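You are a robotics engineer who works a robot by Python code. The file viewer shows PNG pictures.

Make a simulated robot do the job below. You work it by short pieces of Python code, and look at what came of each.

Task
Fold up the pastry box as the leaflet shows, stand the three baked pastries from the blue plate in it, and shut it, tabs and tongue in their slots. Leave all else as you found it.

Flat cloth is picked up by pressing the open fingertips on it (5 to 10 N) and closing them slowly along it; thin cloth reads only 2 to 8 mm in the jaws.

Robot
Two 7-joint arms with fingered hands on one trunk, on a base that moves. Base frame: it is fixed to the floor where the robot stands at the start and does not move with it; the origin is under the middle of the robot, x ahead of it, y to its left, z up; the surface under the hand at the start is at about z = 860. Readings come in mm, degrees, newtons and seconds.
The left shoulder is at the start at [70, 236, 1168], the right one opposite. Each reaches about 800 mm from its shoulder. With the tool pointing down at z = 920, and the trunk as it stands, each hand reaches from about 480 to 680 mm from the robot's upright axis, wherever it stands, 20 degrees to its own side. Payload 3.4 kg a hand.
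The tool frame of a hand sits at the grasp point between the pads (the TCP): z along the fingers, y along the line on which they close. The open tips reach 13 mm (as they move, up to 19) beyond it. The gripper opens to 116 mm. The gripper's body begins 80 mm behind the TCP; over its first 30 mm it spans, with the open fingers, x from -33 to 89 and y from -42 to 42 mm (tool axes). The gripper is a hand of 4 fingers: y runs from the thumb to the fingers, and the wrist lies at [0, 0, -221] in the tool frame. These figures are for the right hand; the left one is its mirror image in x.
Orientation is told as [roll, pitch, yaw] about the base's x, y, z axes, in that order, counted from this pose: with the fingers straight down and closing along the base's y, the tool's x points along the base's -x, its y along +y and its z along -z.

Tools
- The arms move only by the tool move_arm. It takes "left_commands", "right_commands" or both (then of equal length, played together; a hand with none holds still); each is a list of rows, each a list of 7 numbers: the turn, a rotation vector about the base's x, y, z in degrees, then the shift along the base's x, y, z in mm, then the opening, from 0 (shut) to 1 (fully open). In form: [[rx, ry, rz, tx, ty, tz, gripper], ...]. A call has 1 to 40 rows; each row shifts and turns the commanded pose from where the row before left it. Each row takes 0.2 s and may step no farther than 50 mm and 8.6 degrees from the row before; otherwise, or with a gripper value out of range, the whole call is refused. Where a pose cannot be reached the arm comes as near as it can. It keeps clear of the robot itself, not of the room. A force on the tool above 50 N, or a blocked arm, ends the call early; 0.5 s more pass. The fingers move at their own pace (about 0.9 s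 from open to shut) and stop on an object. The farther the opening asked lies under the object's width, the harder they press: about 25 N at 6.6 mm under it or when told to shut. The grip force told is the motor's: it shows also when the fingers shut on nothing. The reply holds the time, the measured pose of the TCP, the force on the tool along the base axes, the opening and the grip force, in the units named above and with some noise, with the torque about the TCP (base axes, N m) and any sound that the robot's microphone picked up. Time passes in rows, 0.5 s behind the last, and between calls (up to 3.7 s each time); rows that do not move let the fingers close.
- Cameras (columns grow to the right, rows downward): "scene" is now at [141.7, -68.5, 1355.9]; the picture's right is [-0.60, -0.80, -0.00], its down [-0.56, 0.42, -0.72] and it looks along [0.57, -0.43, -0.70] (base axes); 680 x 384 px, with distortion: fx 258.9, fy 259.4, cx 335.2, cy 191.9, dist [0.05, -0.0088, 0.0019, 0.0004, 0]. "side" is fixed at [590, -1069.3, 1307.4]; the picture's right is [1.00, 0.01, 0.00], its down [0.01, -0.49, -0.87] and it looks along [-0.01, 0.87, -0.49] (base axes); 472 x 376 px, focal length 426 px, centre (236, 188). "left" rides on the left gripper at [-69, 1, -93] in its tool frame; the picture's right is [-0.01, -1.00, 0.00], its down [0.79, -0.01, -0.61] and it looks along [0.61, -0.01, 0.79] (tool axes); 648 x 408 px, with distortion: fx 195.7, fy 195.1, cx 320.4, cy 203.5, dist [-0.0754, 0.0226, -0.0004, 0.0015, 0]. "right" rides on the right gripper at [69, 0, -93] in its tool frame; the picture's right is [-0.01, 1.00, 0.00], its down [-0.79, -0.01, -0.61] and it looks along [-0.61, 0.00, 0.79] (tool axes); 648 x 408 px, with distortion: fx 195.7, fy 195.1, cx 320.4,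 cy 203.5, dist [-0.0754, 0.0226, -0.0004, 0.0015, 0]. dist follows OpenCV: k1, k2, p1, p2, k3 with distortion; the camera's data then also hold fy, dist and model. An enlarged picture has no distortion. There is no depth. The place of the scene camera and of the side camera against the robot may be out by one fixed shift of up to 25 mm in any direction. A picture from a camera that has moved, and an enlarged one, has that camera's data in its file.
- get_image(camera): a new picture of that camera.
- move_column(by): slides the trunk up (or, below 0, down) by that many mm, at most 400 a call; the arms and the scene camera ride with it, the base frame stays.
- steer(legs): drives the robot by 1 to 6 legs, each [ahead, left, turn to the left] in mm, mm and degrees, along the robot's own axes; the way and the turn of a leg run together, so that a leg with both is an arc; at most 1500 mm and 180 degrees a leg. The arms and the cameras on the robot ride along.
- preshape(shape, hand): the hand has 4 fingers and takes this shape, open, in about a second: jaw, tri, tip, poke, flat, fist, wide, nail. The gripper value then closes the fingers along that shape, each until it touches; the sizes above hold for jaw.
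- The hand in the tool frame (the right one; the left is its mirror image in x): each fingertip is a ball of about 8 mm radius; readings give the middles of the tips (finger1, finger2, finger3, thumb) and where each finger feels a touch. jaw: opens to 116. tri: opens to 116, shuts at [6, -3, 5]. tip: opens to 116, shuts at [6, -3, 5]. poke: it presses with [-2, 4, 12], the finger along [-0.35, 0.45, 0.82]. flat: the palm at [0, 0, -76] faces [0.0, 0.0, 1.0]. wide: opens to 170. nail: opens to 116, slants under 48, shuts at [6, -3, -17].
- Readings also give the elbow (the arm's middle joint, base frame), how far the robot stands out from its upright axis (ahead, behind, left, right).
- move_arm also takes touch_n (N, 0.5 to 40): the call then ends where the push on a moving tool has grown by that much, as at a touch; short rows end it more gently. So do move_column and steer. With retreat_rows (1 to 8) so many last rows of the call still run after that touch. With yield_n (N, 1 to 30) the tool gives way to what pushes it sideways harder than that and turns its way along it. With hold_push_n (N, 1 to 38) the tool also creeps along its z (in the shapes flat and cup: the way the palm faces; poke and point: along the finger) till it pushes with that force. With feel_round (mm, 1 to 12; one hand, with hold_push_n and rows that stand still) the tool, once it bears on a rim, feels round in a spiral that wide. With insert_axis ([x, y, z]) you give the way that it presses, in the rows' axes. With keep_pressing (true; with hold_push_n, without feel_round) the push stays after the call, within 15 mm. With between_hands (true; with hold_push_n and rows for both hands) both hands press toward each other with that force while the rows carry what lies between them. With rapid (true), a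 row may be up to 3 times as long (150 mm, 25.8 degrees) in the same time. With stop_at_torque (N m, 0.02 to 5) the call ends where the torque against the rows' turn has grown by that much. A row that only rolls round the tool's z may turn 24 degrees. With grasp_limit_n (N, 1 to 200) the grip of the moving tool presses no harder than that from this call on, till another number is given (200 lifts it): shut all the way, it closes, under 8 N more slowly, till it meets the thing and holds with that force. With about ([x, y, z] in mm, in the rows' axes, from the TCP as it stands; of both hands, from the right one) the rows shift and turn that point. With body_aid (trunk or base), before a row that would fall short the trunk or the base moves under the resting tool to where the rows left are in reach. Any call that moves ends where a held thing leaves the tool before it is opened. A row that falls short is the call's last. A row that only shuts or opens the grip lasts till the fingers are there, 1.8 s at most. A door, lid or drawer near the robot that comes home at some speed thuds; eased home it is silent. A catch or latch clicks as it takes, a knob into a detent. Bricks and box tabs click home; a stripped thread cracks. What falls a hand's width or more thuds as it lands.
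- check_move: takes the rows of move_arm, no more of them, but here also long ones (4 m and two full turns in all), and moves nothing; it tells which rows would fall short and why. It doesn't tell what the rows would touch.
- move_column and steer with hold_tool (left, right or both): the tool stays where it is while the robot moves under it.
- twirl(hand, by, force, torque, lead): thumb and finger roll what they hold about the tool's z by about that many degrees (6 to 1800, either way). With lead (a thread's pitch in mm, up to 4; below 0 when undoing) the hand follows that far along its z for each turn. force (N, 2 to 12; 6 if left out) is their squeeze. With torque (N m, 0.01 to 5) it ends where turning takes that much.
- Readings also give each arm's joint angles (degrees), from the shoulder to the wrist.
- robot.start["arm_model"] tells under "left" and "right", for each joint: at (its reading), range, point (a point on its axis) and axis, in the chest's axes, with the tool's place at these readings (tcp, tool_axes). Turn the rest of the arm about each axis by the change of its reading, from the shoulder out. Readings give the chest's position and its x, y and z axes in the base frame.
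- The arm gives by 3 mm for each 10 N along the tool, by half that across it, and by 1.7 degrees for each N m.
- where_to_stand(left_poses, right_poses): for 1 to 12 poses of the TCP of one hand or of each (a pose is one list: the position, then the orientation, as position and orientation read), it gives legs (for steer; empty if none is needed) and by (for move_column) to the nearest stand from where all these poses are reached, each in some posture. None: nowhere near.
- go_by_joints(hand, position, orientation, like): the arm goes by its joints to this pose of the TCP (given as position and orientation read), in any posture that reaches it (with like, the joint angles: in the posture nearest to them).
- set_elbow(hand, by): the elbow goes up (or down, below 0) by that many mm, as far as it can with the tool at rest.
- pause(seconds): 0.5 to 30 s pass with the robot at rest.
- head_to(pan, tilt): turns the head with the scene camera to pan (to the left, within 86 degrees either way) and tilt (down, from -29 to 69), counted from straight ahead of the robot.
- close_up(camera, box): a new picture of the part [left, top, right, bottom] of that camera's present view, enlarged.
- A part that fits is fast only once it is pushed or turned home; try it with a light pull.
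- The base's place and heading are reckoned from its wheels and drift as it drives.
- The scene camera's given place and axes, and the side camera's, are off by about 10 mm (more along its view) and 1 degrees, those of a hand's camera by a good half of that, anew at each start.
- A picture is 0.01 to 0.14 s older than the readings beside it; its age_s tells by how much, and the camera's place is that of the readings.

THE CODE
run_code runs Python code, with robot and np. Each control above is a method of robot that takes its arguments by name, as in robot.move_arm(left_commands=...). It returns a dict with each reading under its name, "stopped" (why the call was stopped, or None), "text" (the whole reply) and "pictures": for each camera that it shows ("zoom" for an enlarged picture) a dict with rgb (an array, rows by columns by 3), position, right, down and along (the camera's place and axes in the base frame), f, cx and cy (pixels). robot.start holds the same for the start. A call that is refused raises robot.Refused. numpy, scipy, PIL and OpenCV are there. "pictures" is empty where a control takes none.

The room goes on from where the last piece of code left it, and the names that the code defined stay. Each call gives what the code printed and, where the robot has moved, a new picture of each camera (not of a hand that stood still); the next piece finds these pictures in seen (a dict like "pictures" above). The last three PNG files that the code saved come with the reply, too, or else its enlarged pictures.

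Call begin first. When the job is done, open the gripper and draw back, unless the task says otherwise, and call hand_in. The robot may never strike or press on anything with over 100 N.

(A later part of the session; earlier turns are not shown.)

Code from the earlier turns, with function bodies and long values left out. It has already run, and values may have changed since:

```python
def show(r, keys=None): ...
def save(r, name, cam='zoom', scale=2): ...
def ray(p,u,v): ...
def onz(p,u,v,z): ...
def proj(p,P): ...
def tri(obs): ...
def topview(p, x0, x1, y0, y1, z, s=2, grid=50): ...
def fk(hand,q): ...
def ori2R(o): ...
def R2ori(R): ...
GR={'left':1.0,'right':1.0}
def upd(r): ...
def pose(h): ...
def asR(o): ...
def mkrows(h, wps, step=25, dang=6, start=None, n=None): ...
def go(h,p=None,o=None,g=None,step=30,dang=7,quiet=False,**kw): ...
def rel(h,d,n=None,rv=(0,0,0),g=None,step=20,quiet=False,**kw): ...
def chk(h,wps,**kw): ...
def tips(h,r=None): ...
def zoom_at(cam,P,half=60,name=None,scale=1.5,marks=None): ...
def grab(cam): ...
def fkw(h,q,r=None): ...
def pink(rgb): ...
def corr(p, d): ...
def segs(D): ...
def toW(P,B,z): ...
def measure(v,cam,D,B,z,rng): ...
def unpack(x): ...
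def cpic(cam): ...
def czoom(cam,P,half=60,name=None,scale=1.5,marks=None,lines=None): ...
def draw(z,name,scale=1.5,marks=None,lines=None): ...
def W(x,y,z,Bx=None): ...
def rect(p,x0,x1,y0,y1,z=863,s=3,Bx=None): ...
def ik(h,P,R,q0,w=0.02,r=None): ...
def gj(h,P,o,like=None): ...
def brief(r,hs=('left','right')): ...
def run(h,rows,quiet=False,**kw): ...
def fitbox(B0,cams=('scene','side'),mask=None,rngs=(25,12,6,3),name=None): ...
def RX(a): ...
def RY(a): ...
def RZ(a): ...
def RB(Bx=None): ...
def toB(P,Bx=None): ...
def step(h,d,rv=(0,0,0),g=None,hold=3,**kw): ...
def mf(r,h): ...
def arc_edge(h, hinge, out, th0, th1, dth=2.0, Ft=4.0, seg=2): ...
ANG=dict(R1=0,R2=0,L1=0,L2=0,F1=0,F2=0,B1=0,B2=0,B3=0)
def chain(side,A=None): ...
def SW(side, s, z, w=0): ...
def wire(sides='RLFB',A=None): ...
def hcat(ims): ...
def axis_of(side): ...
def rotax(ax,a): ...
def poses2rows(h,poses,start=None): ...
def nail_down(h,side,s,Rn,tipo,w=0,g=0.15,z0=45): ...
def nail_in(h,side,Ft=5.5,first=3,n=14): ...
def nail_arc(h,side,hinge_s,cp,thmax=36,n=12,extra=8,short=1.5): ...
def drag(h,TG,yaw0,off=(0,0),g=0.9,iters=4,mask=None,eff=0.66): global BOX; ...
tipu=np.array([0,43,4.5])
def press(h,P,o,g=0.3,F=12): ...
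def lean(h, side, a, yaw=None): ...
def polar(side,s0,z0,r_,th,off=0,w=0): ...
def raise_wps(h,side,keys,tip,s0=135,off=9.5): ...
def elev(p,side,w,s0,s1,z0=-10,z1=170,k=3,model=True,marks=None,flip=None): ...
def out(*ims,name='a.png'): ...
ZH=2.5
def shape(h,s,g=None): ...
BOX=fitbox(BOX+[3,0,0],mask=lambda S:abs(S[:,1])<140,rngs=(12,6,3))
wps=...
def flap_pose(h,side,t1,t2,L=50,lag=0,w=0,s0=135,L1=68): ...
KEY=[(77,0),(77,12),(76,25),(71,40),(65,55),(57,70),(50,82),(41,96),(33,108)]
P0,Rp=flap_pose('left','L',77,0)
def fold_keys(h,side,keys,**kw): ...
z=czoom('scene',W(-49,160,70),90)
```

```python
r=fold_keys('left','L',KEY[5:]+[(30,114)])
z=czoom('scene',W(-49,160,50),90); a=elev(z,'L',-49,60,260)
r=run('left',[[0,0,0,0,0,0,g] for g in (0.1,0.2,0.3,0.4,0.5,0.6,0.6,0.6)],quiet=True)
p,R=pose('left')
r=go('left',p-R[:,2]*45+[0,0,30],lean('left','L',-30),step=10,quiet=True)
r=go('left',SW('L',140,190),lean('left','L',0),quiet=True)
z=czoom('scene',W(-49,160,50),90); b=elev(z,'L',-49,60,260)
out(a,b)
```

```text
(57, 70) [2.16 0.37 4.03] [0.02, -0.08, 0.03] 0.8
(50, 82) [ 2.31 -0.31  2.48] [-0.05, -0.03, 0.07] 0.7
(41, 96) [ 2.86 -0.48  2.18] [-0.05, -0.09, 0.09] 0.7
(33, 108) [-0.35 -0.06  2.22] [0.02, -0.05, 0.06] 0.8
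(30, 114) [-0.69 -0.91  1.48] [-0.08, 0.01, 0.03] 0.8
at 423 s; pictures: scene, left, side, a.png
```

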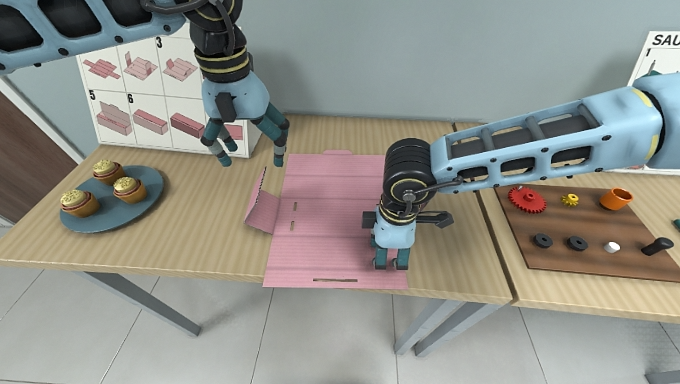

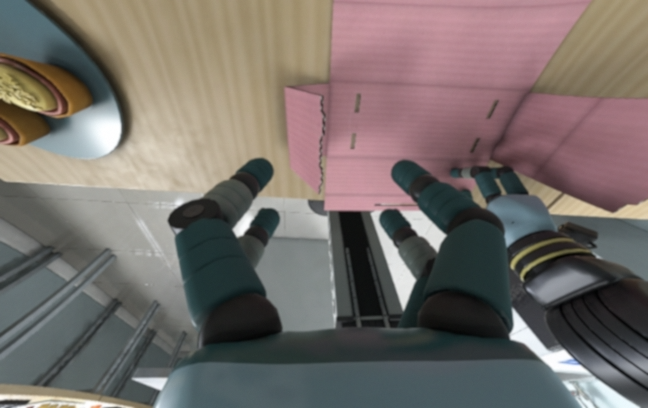

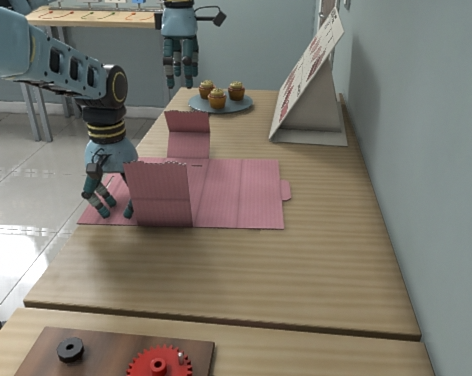

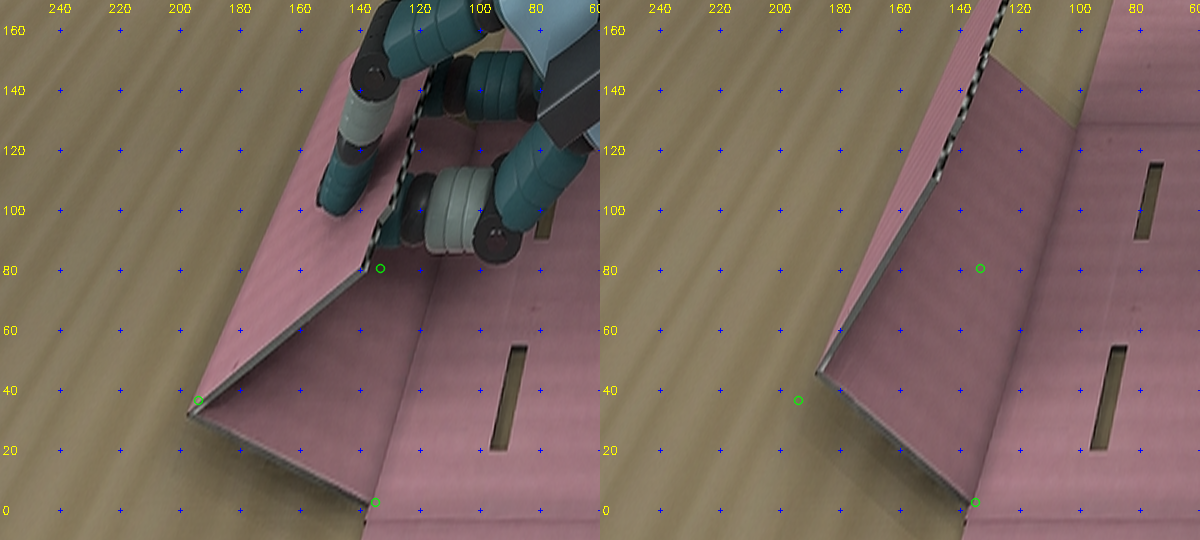

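```python
def e2(t): return np.array([np.cos(np.radians(t)),np.sin(np.radians(t))])
def ptO(t1,r_,s0=135,off=10.7): return np.array([s0,ZH])+r_*e2(t1)+off*e2(t1-90)
def ptI(t1,t2,L,s0=135,L1=68,off=10.7): return np.array([s0,ZH])+L1*e2(t1)+L*e2(t1+t2)+off*e2(t1+t2-90)
def OI(h,side,O,I,w=0):
    d=O-I; a=-np.degrees(np.arctan2(d[1],d[0])); R=lean(h,side,a); m=(O+I)/2
    g=float(np.clip((np.linalg.norm(d)-16)/116,0,1))
    return SW(side,m[0],m[1],w)-R@np.array([0,0,4.5]),R,g
def Oa(h,side,O,a,g,w=0): return OI(h,side,O,O+(116*g+16)*e2(180-a),w)
def follow(h,wps,step=6,dang=4,hold=3,quiet=True,**kw):
    r=run(h,mkrows(h,wps,step=step,dang=dang)+[[0,0,0,0,0,0,float(wps[-1][2] if wps[-1][2] is not None else GR[h])]]*hold,quiet=quiet,**kw); return r
def prof(h,side):
    T=toB(tips(h)); k={'L':(1,1),'R':(1,-1),'F':(0,-1),'B':(0,1)}[side]
    return np.array([[T[:2,k[0]].mean()*k[1],T[:2,2].mean()],[T[2:,k[0]].mean()*k[1],T[2:,2].mean()]]).round(1).tolist()
def tent_up(h,side):
    P,R,g=Oa(h,side,np.array([235,110.]),45,.95); go(h,P,R,g,quiet=True)
    P,R,g=Oa(h,side,np.array([222,32.]),45,.95); go(h,P,R,g,step=15,quiet=True)
    wps=[Oa(h,side,ptO(t,55),a,.95) for t,a in[(40,45),(50,45),(60,43),(70,40),(80,37),(90,33),(97,30)]]
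    r=follow(h,wps); print(prof(h,side),mf(r,h),r.get(h+'_touch'))
tent_up('left','L')
ANG['L1'],ANG['L2']=97,82
z=czoom('scene',W(-49,110,50),90); a=elev(z,'L',-49,20,200,z1=130)
out(a)
```

```text
[[137.2, 57.2], [27.8, 120.0]] [-0.05  1.6  -0.5 ] [[-18.5, 57.1, 9.4], [19.0, 56.4, 8.6], None, None]
at 432 s; pictures: scene, left, side, a.png
```

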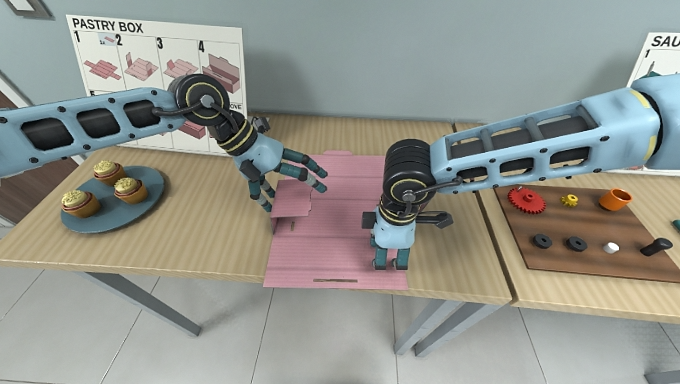

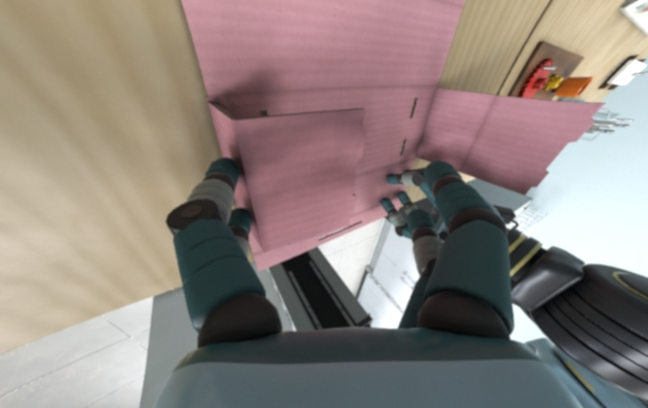

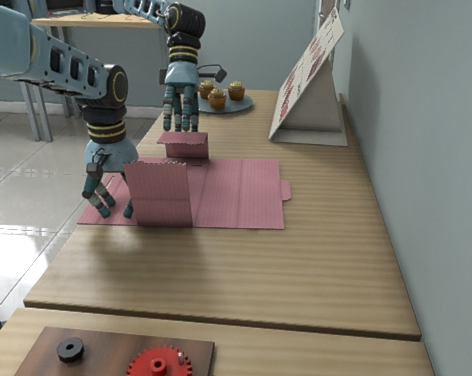

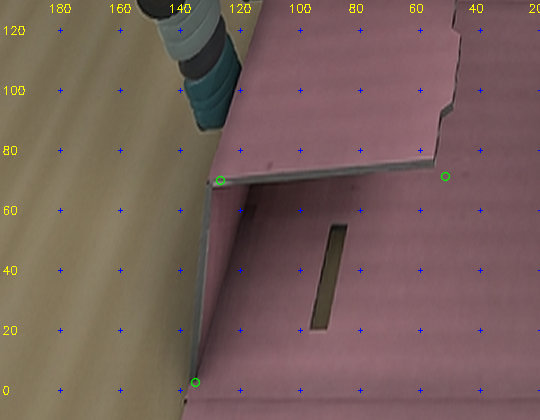

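```python
ZH=1.5
def ptO(t1,r_,s0=135,off=9.4): return np.array([s0,ZH])+r_*e2(t1)+off*e2(t1-90)
def ptI(t1,t2,L,s0=135,L1=68,off=9.4): return np.array([s0,ZH])+L1*e2(t1)+L*e2(t1+t2)+off*e2(t1+t2-90)
def tent(h,side,t1,t2,rO,L): return OI(h,side,ptO(t1,rO),ptI(t1,t2,L))
def tent_down(h,side):
    wps=[Oa(h,side,ptO(94,55),32,g) for g in(.8,.65,.5)]
    r=follow(h,wps+[tent(h,side,93,80,55,48)],hold=4); print(prof(h,side),mf(r,h),r[h+'_grip_width'],r.get(h+'_touch'))
    for ks in([(93,88,54,48),(93,96,53,48),(92,104,52,48),(92,112,50,48)],[(91,120,48,48),(91,128,46,48),(90,135,44,48),(90,141,42,48)]):
        wps=[tent(h,side,*k) for k in ks]; r=follow(h,wps,hold=4)
        print(ks[-1],prof(h,side),'want',ptO(ks[-1][0],ks[-1][2]).round(1),ptI(ks[-1][0],ks[-1][1],48).round(1),mf(r,h),r[h+'_grip_width'],round(wps[-1][2]*116,1),r[h+'_gripper_force'])
tent_down('left','L')
ANG['L1'],ANG['L2']=90,141
z=czoom('scene',W(-49,110,30),60); a=elev(z,'L',-49,60,170,z1=100,k=5)
z2=czoom('left',W(25,97,5),70); 
out(a,draw(z2,None,1.2))
```

```text
[[157.3, 50.5], [75.2, 89.7]] [0.49 2.11 0.06] 78.8 [[-18.0, 39.9, 6.0], [19.6, 41.0, 5.8], [19.0, -39.9, -0.2], [-19.0, -39.4, 0.3]]
(92, 112, 50, 48) [[154.4, 48.3], [69.5, 58.4]] want [142.6  51.8] [85.  58.5] [3.03 2.68 1.08] 74.8 42.1 15.0
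(90, 141, 42, 48) [[160.7, 45.3], [78.0, 36.7]] want [144.4  43.5] [97.5 38.1] [1.32 2.21 5.91] 72.9 31.2 14.5
at 440 s; pictures: scene, left, side, a.png
```

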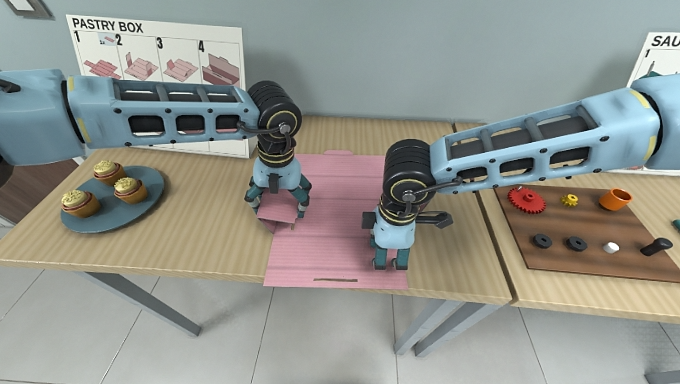

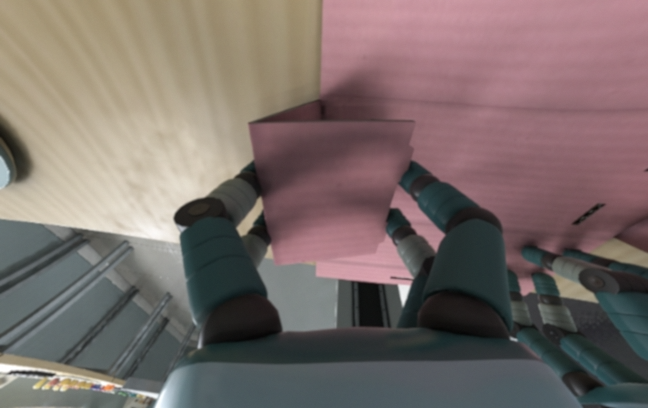

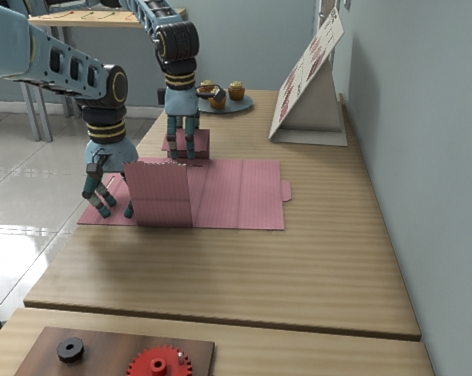

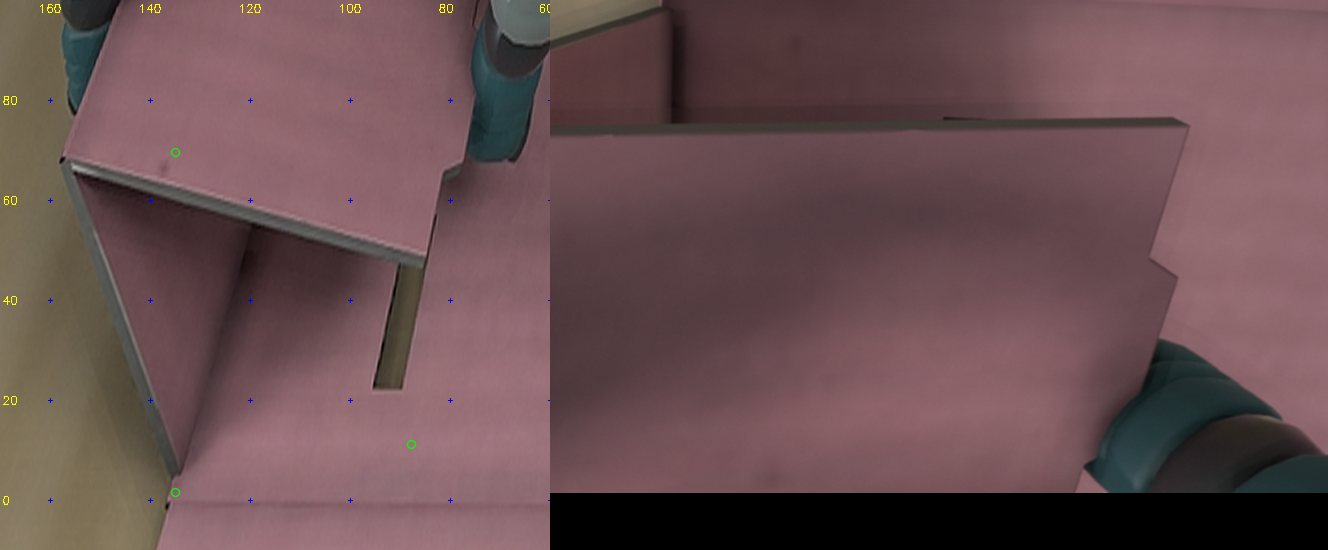

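```python
r=run('left',[[0,0,0,0,0,0,g] for g in (0.7,0.8,0.9,0.95,0.95,0.95,0.95)],quiet=True)
r=rel('left',[0,10,120],step=15,quiet=True)
r=go('left',SW('L',190,190),lean('left','L',10),quiet=True)
BOX=fitbox(BOX,mask=lambda S:abs(S[:,1])<140,rngs=(8,5,3))
z=czoom('scene',W(-49,130,50),90); a=elev(z,'L',-49,40,220,z1=130)
out(a)
```

```text
box [ 470.  -323.2   -2.1] n 98 med 0.31
at 448 s; pictures: scene, left, side, a.png
```

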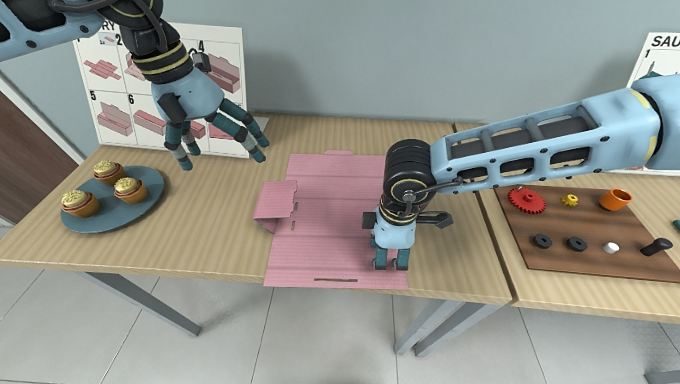

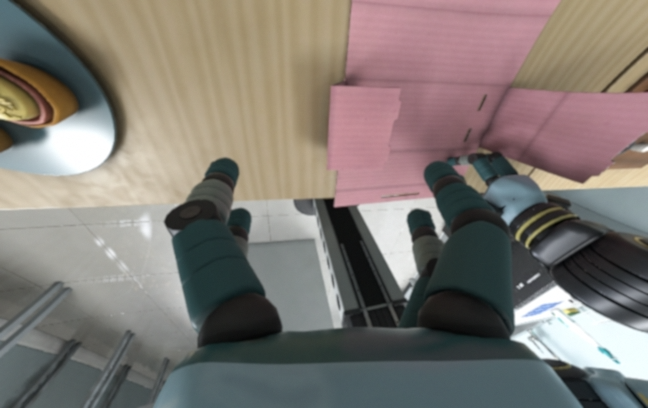

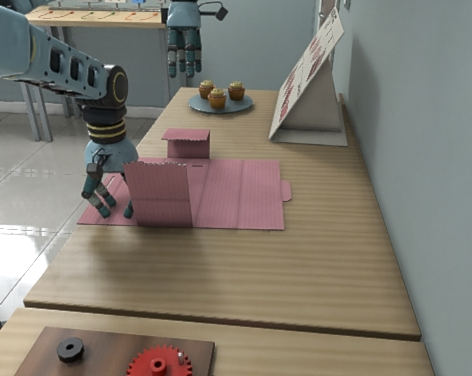

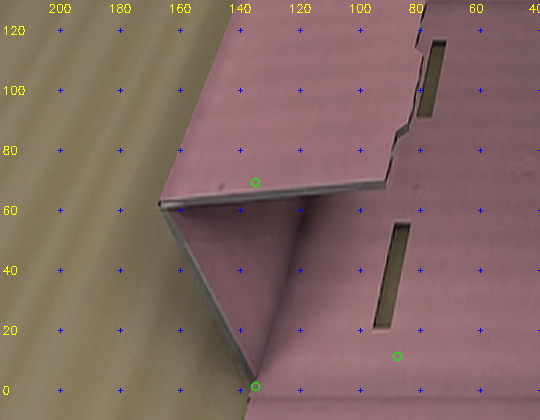

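```python
from scipy.optimize import brentq
DIST=44.0; GT=(DIST-16)/116
def tentf(h,side,t1,t2,rO,dO=0):
    L=brentq(lambda L:np.linalg.norm(ptO(t1,rO)-ptI(t1,t2,L))-DIST,15,78)
    P,R,g=OI(h,side,ptO(t1,rO),ptI(t1,t2,L)); return (P,R,GT),L
TK=[(64,111,58),(68,120,55),(72,128,52),(76,136,48),(80,143,44),(83,148,41)]
for k in TK: print(k,round(tentf('left','L',*k)[1],1),R2ori(tentf('left','L',*k)[0][1]).round())
(P,R,g),L=tentf('left','L',*TK[0]); ax,o=axis_of('L')
r=go('left',P-R[:,2]*70+o*4,R,GT,quiet=True); r=run('left',[[0,0,0,0,0,0,GT]]*8,quiet=True); print(r['left_grip_width'])
r=go('left',P-R[:,2]*10+o*4,R,GT,step=10,quiet=True)
for k in TK:
    wp,L=tentf('left','L',*k); r=follow('left',[wp],step=4,dang=3)
    print(k,prof('left','L'),'want',ptO(k[0],k[2]).round(1),ptI(k[0],k[1],L).round(1),mf(r,'left'),r['left_grip_width'],r['left_gripper_force'])
ANG['L1'],ANG['L2']=k[:2]
z=czoom('scene',W(-49,110,30),60); a=elev(z,'L',-49,60,170,z1=100,k=5)
z2=czoom('left',W(25,97,5),70); 
out(a,draw(z2,None,1.2))
```

```text
(64, 111, 58) 32.9 [-35.   0.  -2.]
(68, 120, 55) 34.3 [-27.   0.  -2.]
(72, 128, 52) 36.6 [-19.   0.  -2.]
(76, 136, 48) 40.0 [-11.   0.  -2.]
(80, 143, 44) 44.4 [-2.  0. -2.]
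(83, 148, 41) 48.5 [ 5.  0. -2.]
29.4
(64, 111, 58) [[168.6, 50.1], [133.3, 75.6]] want [168.9  49.5] [132.9  74.8] [0.19 0.   0.01] 29.4 0.1
(68, 120, 55) [[163.3, 49.0], [124.9, 68.8]] want [164.3  49. ] [125.2  69.1] [-0.07  0.37  0.79] 28.6 0.1
(72, 128, 52) [[161.0, 48.6], [119.9, 61.6]] want [160.   48.1] [118.5  62.5] [0.17 0.21 0.82] 26.4 0.2
(76, 136, 48) [[154.0, 45.2], [110.5, 53.6]] want [155.7  45.8] [112.6  54.3] [-0.22  0.38  1.16] 28.7 0.0
(80, 143, 44) [[151.6, 43.6], [107.1, 45.6]] want [151.9  43.2] [107.9  45.1] [0.23 0.07 1.17] 30.5 5.7
STOP: stopped in row 6 (left hand): the held thing left the tool; the commanded pose is now the measured one
L p [475.8, -195.4, 905.7] o [4.8, 0.2, -2.3] F [-0.2, -0.2, -0.5] w 29.2 gf 0.0 q [103, 28, -114, 91, -81, 76, -33]
   left_mean force: [-0.3, 0.53, 4.8]
   right_mean force: [0.93, 0.26, 13.92]
   right_still pressing with: 14
   right_touch: [[17.2, 22.8, 14.0], [-18.6, 20.8, 13.9], [-19.0, -21.0, 13.8], [15.7, -22.5, 14.5]]
   heard: click, click
(83, 148, 41) [[150.9, 42.7], [105.0, 39.1]] want [149.3  41. ] [105.5  37.3] [-0.3   0.53  4.8 ] 29.2 0.0
at 463 s; pictures: scene, left, side, a.png
```

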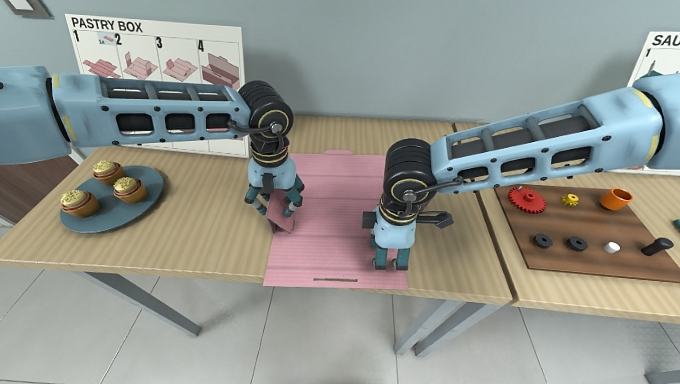

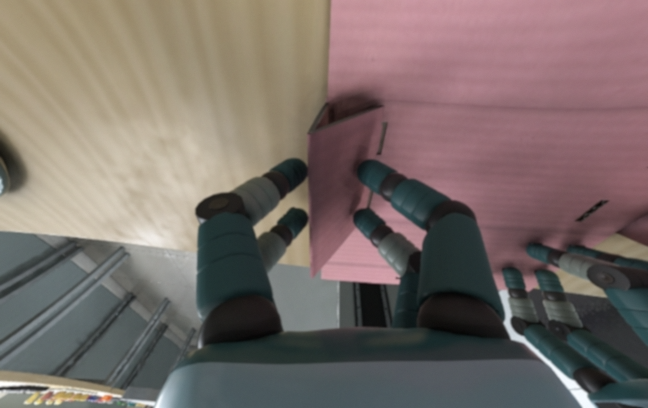

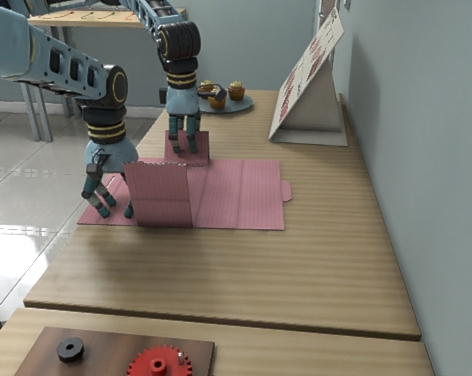

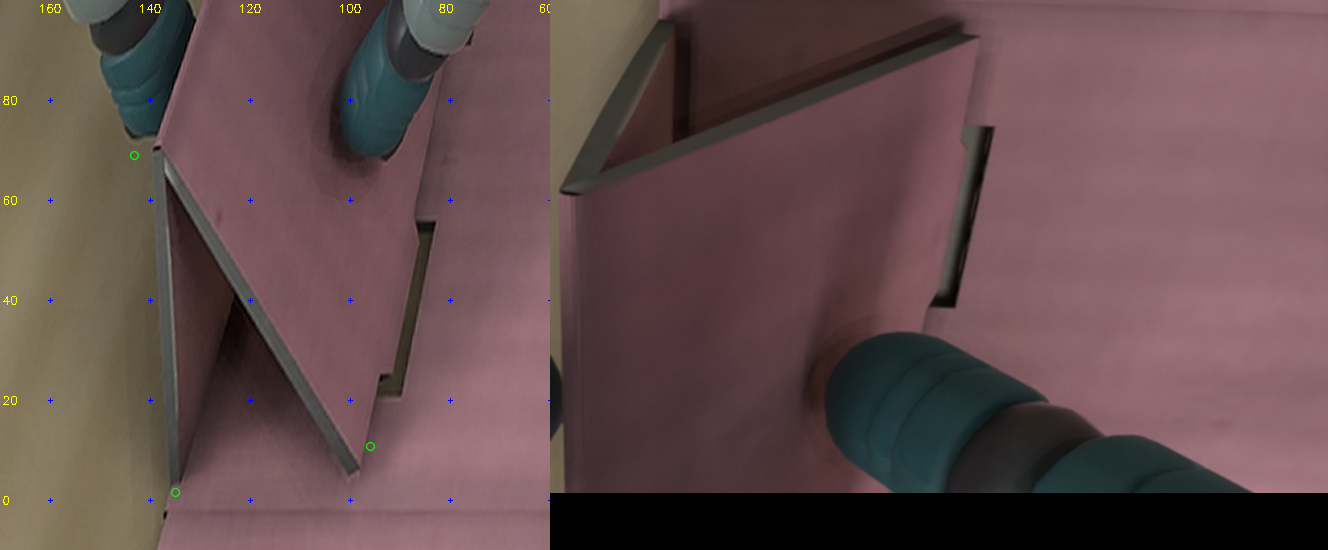

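```python
ANG['L1'],ANG['L2']=88,151
r=run('left',[[0,0,0,0,0,0,.45]]*4,quiet=True)
r=rel('left',[0,0,90],step=15,quiet=True)
z=czoom('scene',W(-49,110,30),60); a=elev(z,'L',-49,60,170,z1=100,k=4)
r=rel('right',[0,0,40],quiet=True)
r=go('right',W(-130,-110,190),quiet=True)
r=go('right',W(-60,-200,200),[0,0,180+BOX[2]],0.4,quiet=True)
r=go('left',W(-95,70,120),[0,0,90+BOX[2]],0.2,quiet=True)
r=press('left',W(-90,92,0),[0,0,90+BOX[2]],g=0.2,F=14)
BOX=fitbox(BOX,mask=lambda S:abs(S[:,1])<140,rngs=(8,5,3))
z=czoom('scene',W(-49,-160,70),90)
out(a,elev(z,'R',-49,80,260))
```

```text
L p [384.0, -229.9, 875.9] o [-0.2, 0.1, 87.9] F [-1.0, 0.6, 13.9] w 24.1 gf 0.1 q [108, 30, -122, 113, -84, 63, 75]
   left_mean force: [-0.3, 0.52, 12.63]
   left_still pressing with: 14
   left_touch: [[-19.2, 21.4, 13.7], [17.9, 21.1, 14.0], [18.2, -21.0, 14.4], [-19.4, -20.7, 13.6]]
   right_mean force: [-0.05, -0.15, -0.17]
box [ 470.2 -324.    -2.1] n 109 med 0.27
at 480 s; pictures: scene, right, left, side, a.png
```

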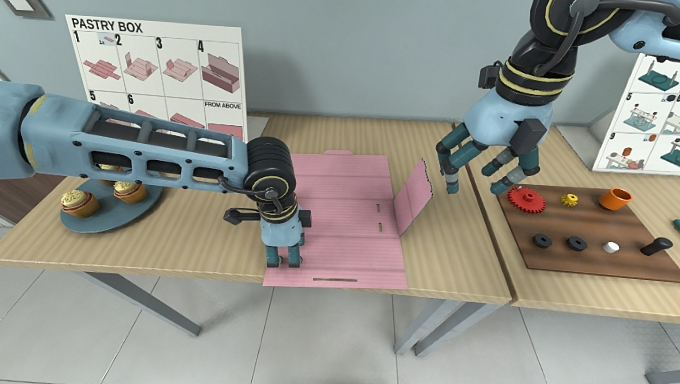

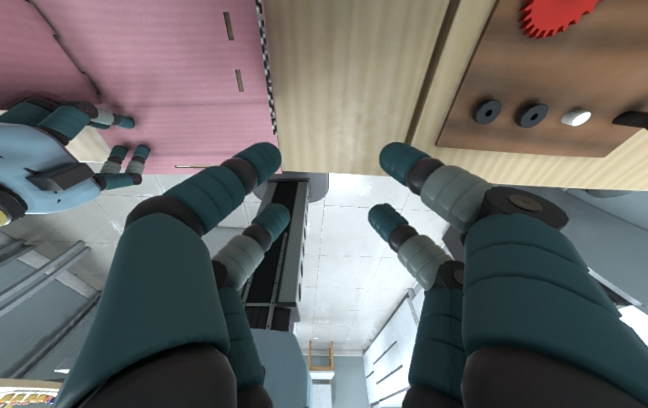

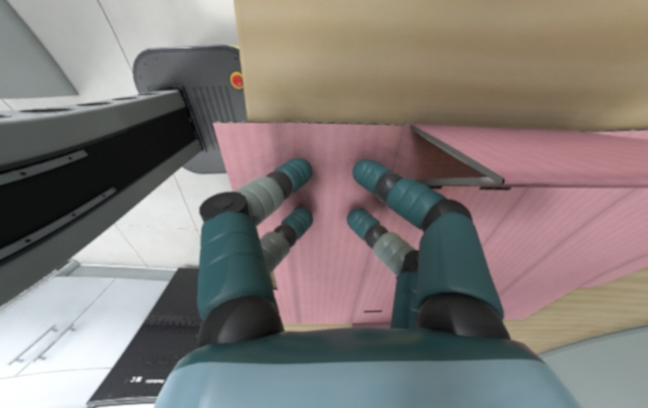

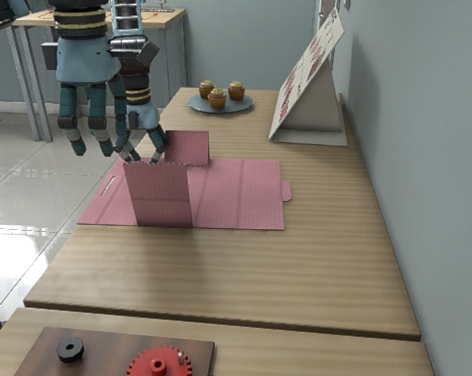

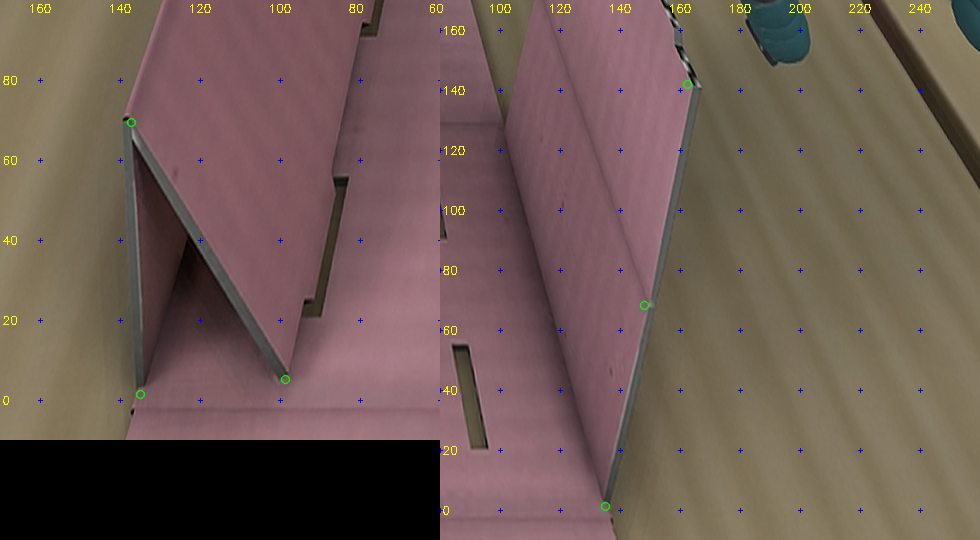

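```python
def flap_pose(h,side,t1,t2,L=50,lag=0,w=0,s0=135,L1=68):
    ax,o=axis_of(side); ap=np.array([s0,ZH])+L1*e2(t1)
    pin=polar(side,ap[0],ap[1],L,t1+t2,0,w); R=lean(h,side,90-(t1+t2)+lag)
    return pin-R@np.array([0,0,5.]),R
KEY=[(78,0),(78,12),(78,25),(74,38),(67,53),(58,69),(50,82),(41,96),(33,108),(28,118)]
P0,Rp=flap_pose('right','R',78,0)
r=go('right',flap_pose('right','R',78,0,115)[0],Rp,0.4,quiet=True)
r=go('right',P0,Rp,0.4,step=12,quiet=True)
t=chk('right',[flap_pose('right','R',*k) for k in KEY[1:]])
if 'every row' in t:
    r=run('right',[[0,0,0,0,0,0,0.0]]*6,grasp_limit_n=15)
    r=fold_keys('right','R',KEY[1:])
z=czoom('scene',W(-49,-160,50),90); a=elev(z,'R',-49,60,260); out(a)
```

```text
every row is in reach
R p [465.6, -483.8, 981.5] o [-11.9, 0.1, 178.2] F [0.0, 0.4, -0.6] w 0.0 gf 14.7 q [106, 48, -105, 101, -73, 76, -39]
   left_mean force: [-0.85, -0.1, 14.21]
   left_still pressing with: 14
   left_touch: [[-18.7, 21.6, 14.4], -, [17.7, -21.9, 14.2], [-21.2, -42.8, -19.5]]
   right_mean force: [-0.05, 0.15, 0.25]
   right_touch: [[19.1, 2.5, 4.4], [-18.8, 3.3, 5.5], [-19.0, -0.3, 3.8], [18.6, 0.1, 4.3]]
(78, 12) [ 0.02  0.69 -0.91] [0.04, -0.05, 0.02] 0.0
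(78, 25) [2.08 0.05 2.54] [0.08, -0.07, -0.01] 0.0
(74, 38) [ 3.81  0.3  10.79] [-0.05, 0.02, 0.0] 0.0
(67, 53) [ 1.69 -0.5   5.57] [-0.05, -0.09, -0.05] 0.0
(58, 69) [1.19 0.   3.26] [0.03, -0.06, 0.01] 0.0
(50, 82) [-0.35  0.56  2.35] [0.05, 0.03, 0.0] 0.0
(41, 96) [-0.95  0.88  2.25] [0.06, 0.07, -0.01] 0.0
(33, 108) [-1.34  0.36  1.81] [0.01, 0.08, 0.02] 0.0
(28, 118) [1.36 1.08 1.33] [0.02, -0.02, 0.0] 0.0
at 503 s; pictures: scene, right, side, a.png
```

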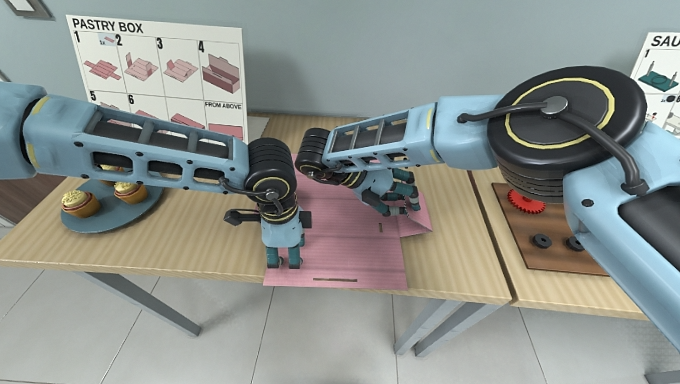

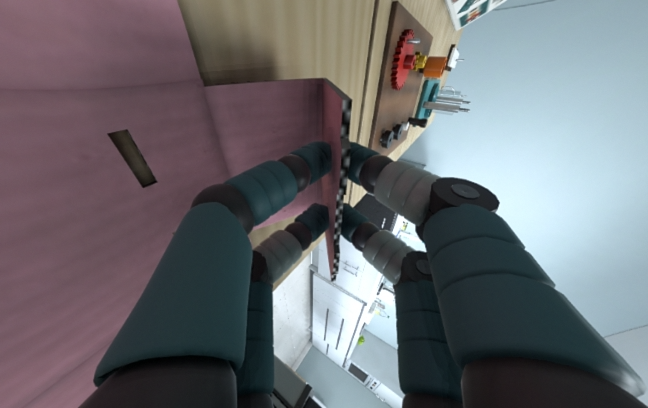

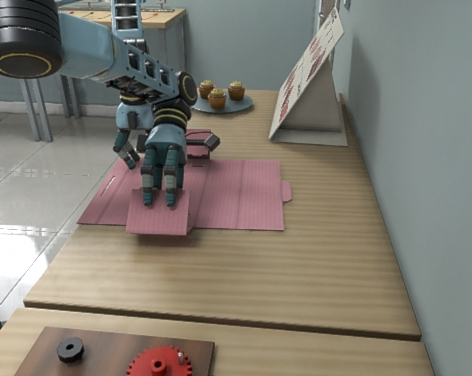

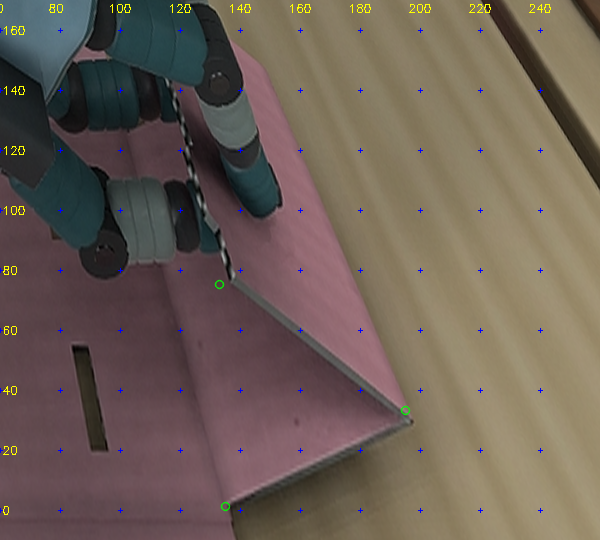

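```python
r=run('right',[[0,0,0,0,0,0,g] for g in (0.1,0.2,0.3,0.4,0.5,0.6,0.6,0.6)],quiet=True)
p,R=pose('right')
r=go('right',p-R[:,2]*45+[0,0,30],lean('right','R',-30),step=10,quiet=True)
r=go('right',SW('R',150,190),lean('right','R',0),quiet=True)
tent_up('right','R')
r=follow('right',[Oa('right','R',ptO(104,55),28,.95)],hold=2)
r=follow('right',[Oa('right','R',ptO(t,55),a,.95) for t,a in[(85,32),(62,35)]],hold=0)
r=rel('right',[0,-35,90],quiet=True)
z=czoom('scene',W(-49,-130,50),90); a=elev(z,'R',-49,40,220,z1=140); out(a)
```

```text
[[136.5, 56.9], [27.3, 119.9]] [ 0.42 -1.7  -0.42] [[19.3, 56.8, 9.1], [-18.5, 57.1, 10.0], None, None]
at 525 s; pictures: scene, right, side, a.png
```

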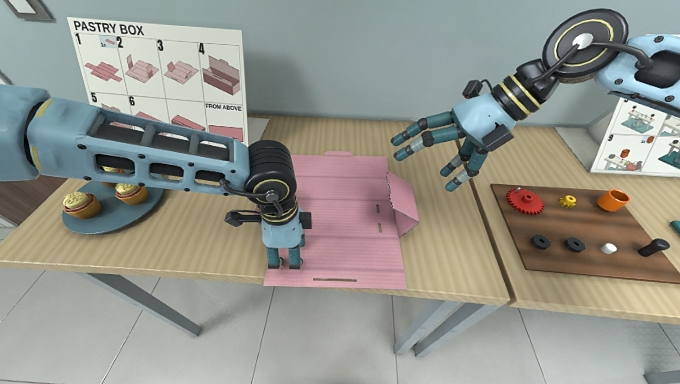

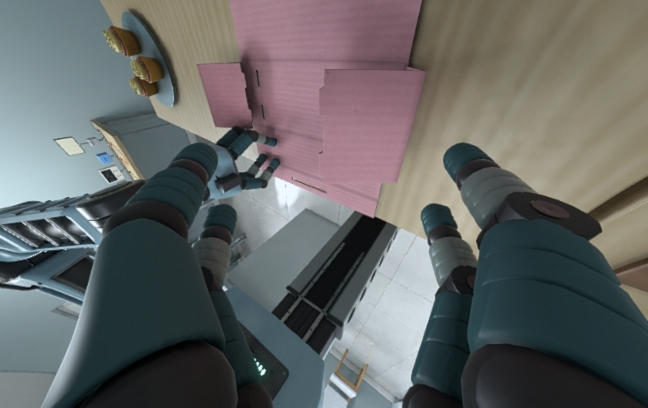

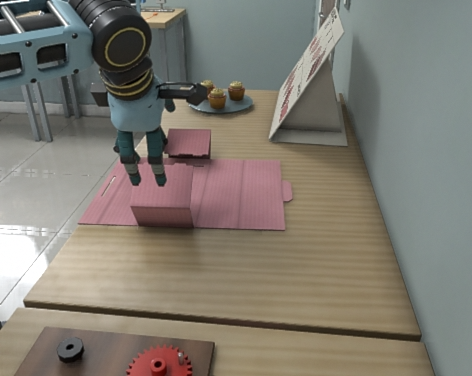

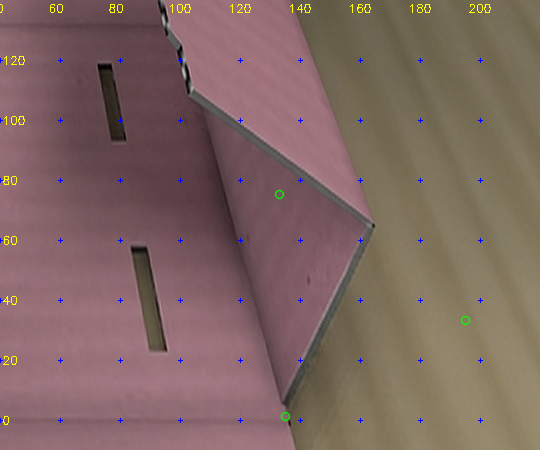

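```python
r=upd(robot.pause(seconds=0.5)); brief(r,['left'])
a=draw(cpic('left'),None,1.0)
r=rel('left',[-10,0,40],quiet=True)
r=go('left',W(-130,200,170),[0,0,45],quiet=True)
BOX=fitbox(BOX,mask=lambda S:abs(S[:,1])<140,rngs=(8,5,3))
z=czoom('scene',W(-49,130,50),90); b=elev(z,'L',-49,40,220,z1=140)
z=czoom('scene',W(-49,-130,50),90); c=elev(z,'R',-49,40,220,z1=140)
out(a,b,c)
```

```text
L p [383.5, -228.8, 875.6] o [-0.3, 0.1, 88.1] F [-3.9, 0.7, 14.1] w 24.0 gf 0.0 q [107, 30, -122, 112, -85, 63, 75]
   left_mean force: [-2.11, 1.13, 14.3]
   left_still pressing with: 14
   left_touch: [[-19.2, 21.3, 13.6], [18.3, 22.0, 14.6], -, [-22.0, -21.5, 14.1]]
   right_mean force: [0.02, 0.19, -0.38]
box [ 473.  -323.4   -2.6] n 116 med 0.3
at 529 s; pictures: scene, left, side, a.png
```

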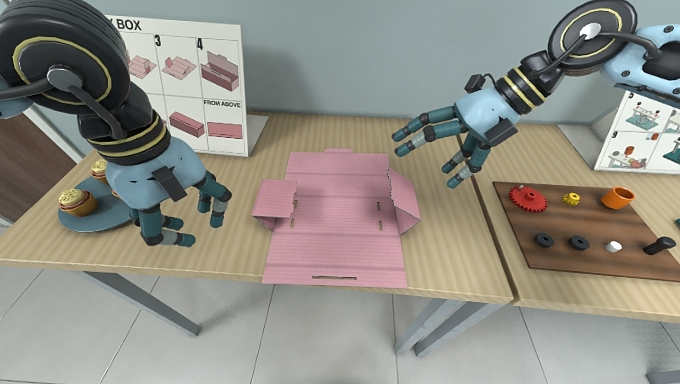

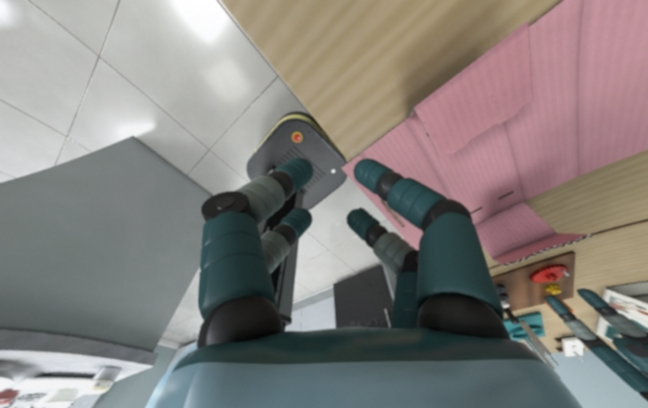

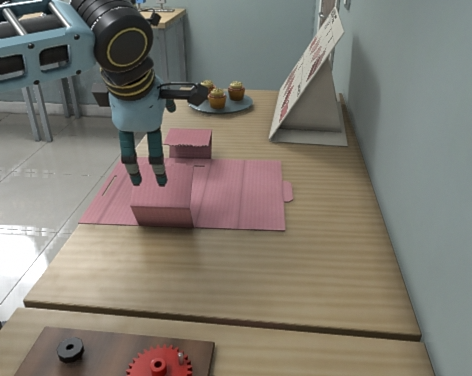

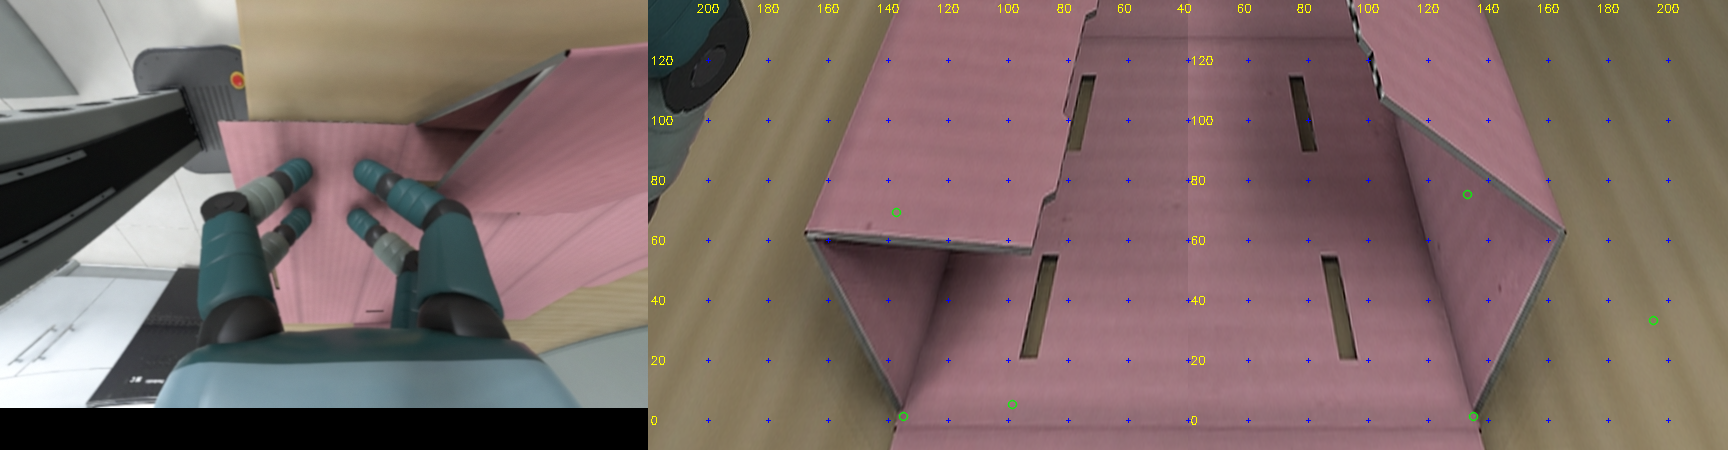

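```python
def run(h,rows,quiet=False,**kw):
    for i in range(0,len(rows),40):
        r=upd(robot.move_arm(**{h+'_commands':rows[i:i+40]},**kw)); GR[h]=rows[i:i+40][-1][6]
        if r.get('stopped') or 'short' in r['text']: break
        if 'heard' in r['text'] and i+40<len(rows): print('heard',r.get('heard'))
    if (not quiet) or r.get('stopped') or 'short' in r['text'] or 'heard' in r['text']: brief(r,(h,))
    return r
def step(h,d,rv=(0,0,0),g=None,hold=3,**kw):
    g=GR[h] if g is None else g
    return run(h,[[float(a) for a in list(rv)+list(d)+[g]]]+[[0,0,0,0,0,0,g]]*hold,quiet=True,**kw)
r=go('left',W(-95,35,130),[0,0,BOX[2]],0.3,quiet=True)
r=press('left',W(-90,35,0),[0,0,BOX[2]],g=0.3,F=14)
def overbend(h,side,t0,tmax=123,g=0.6):
    P,R,g=Oa(h,side,ptO(t0-12,55)+[25,60],40,g); go(h,P,R,g,quiet=True); run(h,[[0,0,0,0,0,0,g]]*4,quiet=True)
    P,R,g=Oa(h,side,ptO(t0-10,55),40,g); go(h,P,R,g,step=10,quiet=True)
    for ts in ([75,85,95],[105,113],[tmax]):
        r=follow(h,[Oa(h,side,ptO(t,55),35,g) for t in ts]); print(ts[-1],prof(h,side),mf(r,h),r.get(h+'_touch'))
        if np.linalg.norm(mf(r,h))>9: break
overbend('right','R',64)
z=czoom('scene',W(-49,-100,40),80); a=elev(z,'R',-49,20,180,z1=110)
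r=follow('right',[Oa('right','R',ptO(t,55),35,.6) for t in (110,95,75)],hold=0)
r=rel('right',[0,-40,80],quiet=True)
z=czoom('scene',W(-49,-100,40),80); b=elev(z,'R',-49,20,180,z1=110)
out(a,b)
```

```text
L p [384.5, -283.2, 876.1] o [0.1, -0.2, -2.9] F [0.1, 1.1, 13.3] w 35.0 gf 0.1 q [102, 22, -115, 106, -85, 67, -12]
   left_mean force: [-0.06, 0.86, 12.55]
   left_still pressing with: 14
   left_touch: [[-17.4, 28.5, 14.6], [19.7, 28.0, 14.0], [18.8, -27.0, 14.0], [-16.6, -28.4, 14.8]]
   right_mean force: [-0.03, 0.06, 0.02]
95 [[140.2, 56.0], [69.6, 105.3]] [-0.22 -1.32 -0.46] [[19.5, 37.8, 8.5], [-19.6, 37.3, 9.7], None, None]
113 [[123.3, 54.3], [52.6, 103.6]] [ 0.14 -1.41  0.36] [[18.5, 39.5, 11.3], [-19.2, 38.8, 11.0], None, None]
123 [[111.5, 52.9], [41.3, 101.8]] [-0.41 -2.   -0.02] [[19.3, 38.8, 11.3], [-18.4, 40.2, 10.9], None, None]
at 550 s; pictures: scene, right, left, side, a.png
```

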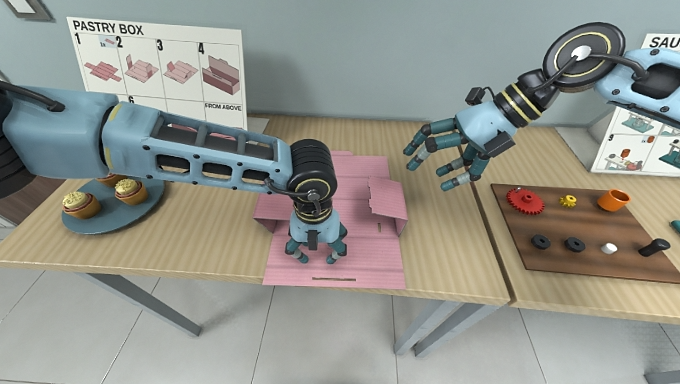

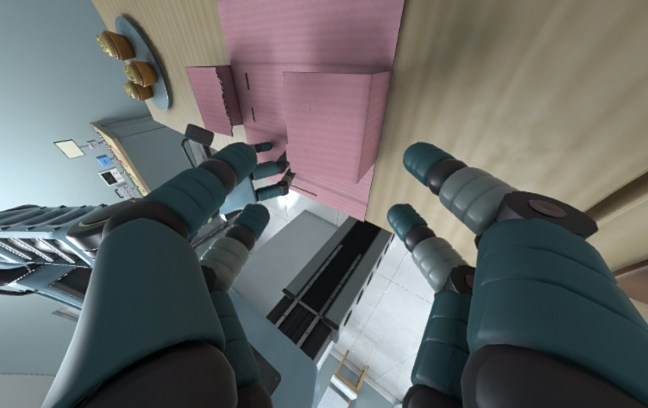

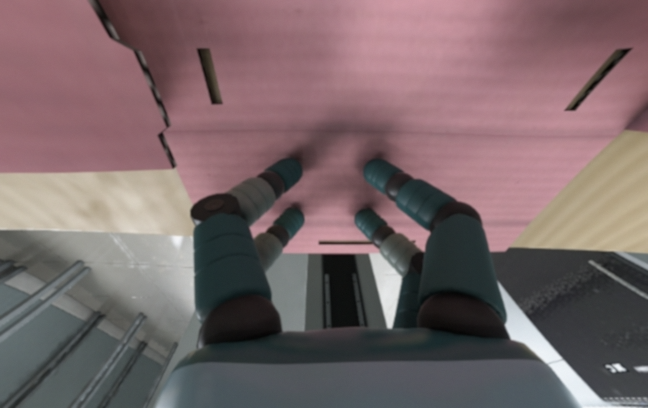

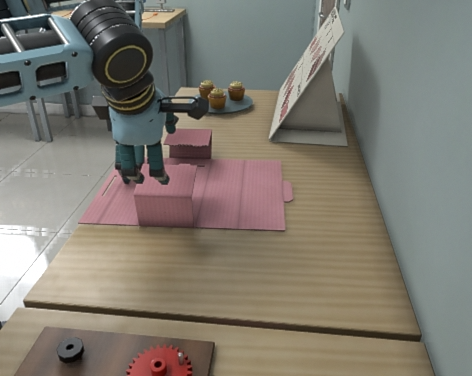

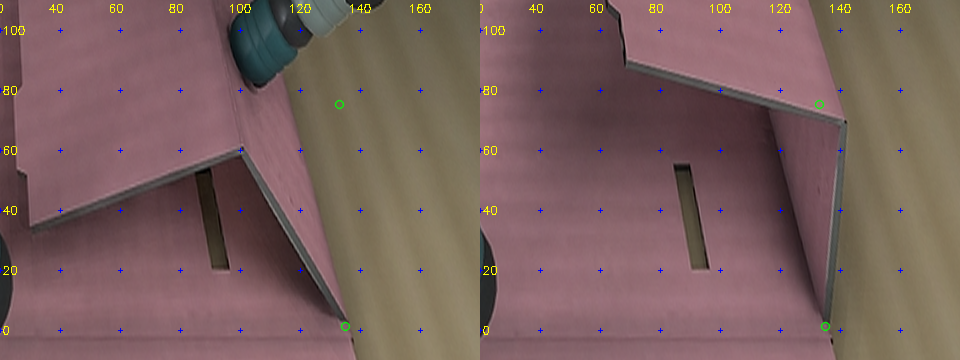

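```python
def overbend2(h,side,t0,ts,g=0.6):
    P,R,g=Oa(h,side,ptO(t0-12,55)+[25,60],35,g); go(h,P,R,g,quiet=True); run(h,[[0,0,0,0,0,0,g]]*4,quiet=True)
    P,R,g=Oa(h,side,ptO(t0-10,55),35,g); go(h,P,R,g,step=10,quiet=True)
    for tt in ts:
        r=follow(h,[Oa(h,side,ptO(t,55),35,g) for t in tt]); print(tt[-1],prof(h,side),mf(r,h),r.get(h+'_touch'))
        if np.linalg.norm(mf(r,h))>10: break
overbend2('right','R',85,[[90,105,118],[125,131]])
r=follow('right',[Oa('right','R',ptO(t,55),35,.6) for t in (118,100,80)],hold=0)
r=rel('right',[0,-40,60],quiet=True)
z=czoom('scene',W(-49,-100,40),80); b=elev(z,'R',-49,20,180,z1=110)
out(b)
```

```text
118 [[117.8, 51.1], [47.4, 100.2]] [ 0.51 -1.81 -0.03] [[19.4, 40.0, 11.8], [-19.1, 40.2, 10.8], None, None]
131 [[105.1, 51.9], [34.7, 100.7]] [ 0.25 -1.48  0.78] [[18.8, 39.9, 11.8], [-18.6, 40.6, 12.2], None, None]
at 563 s; pictures: scene, right, side, a.png
```

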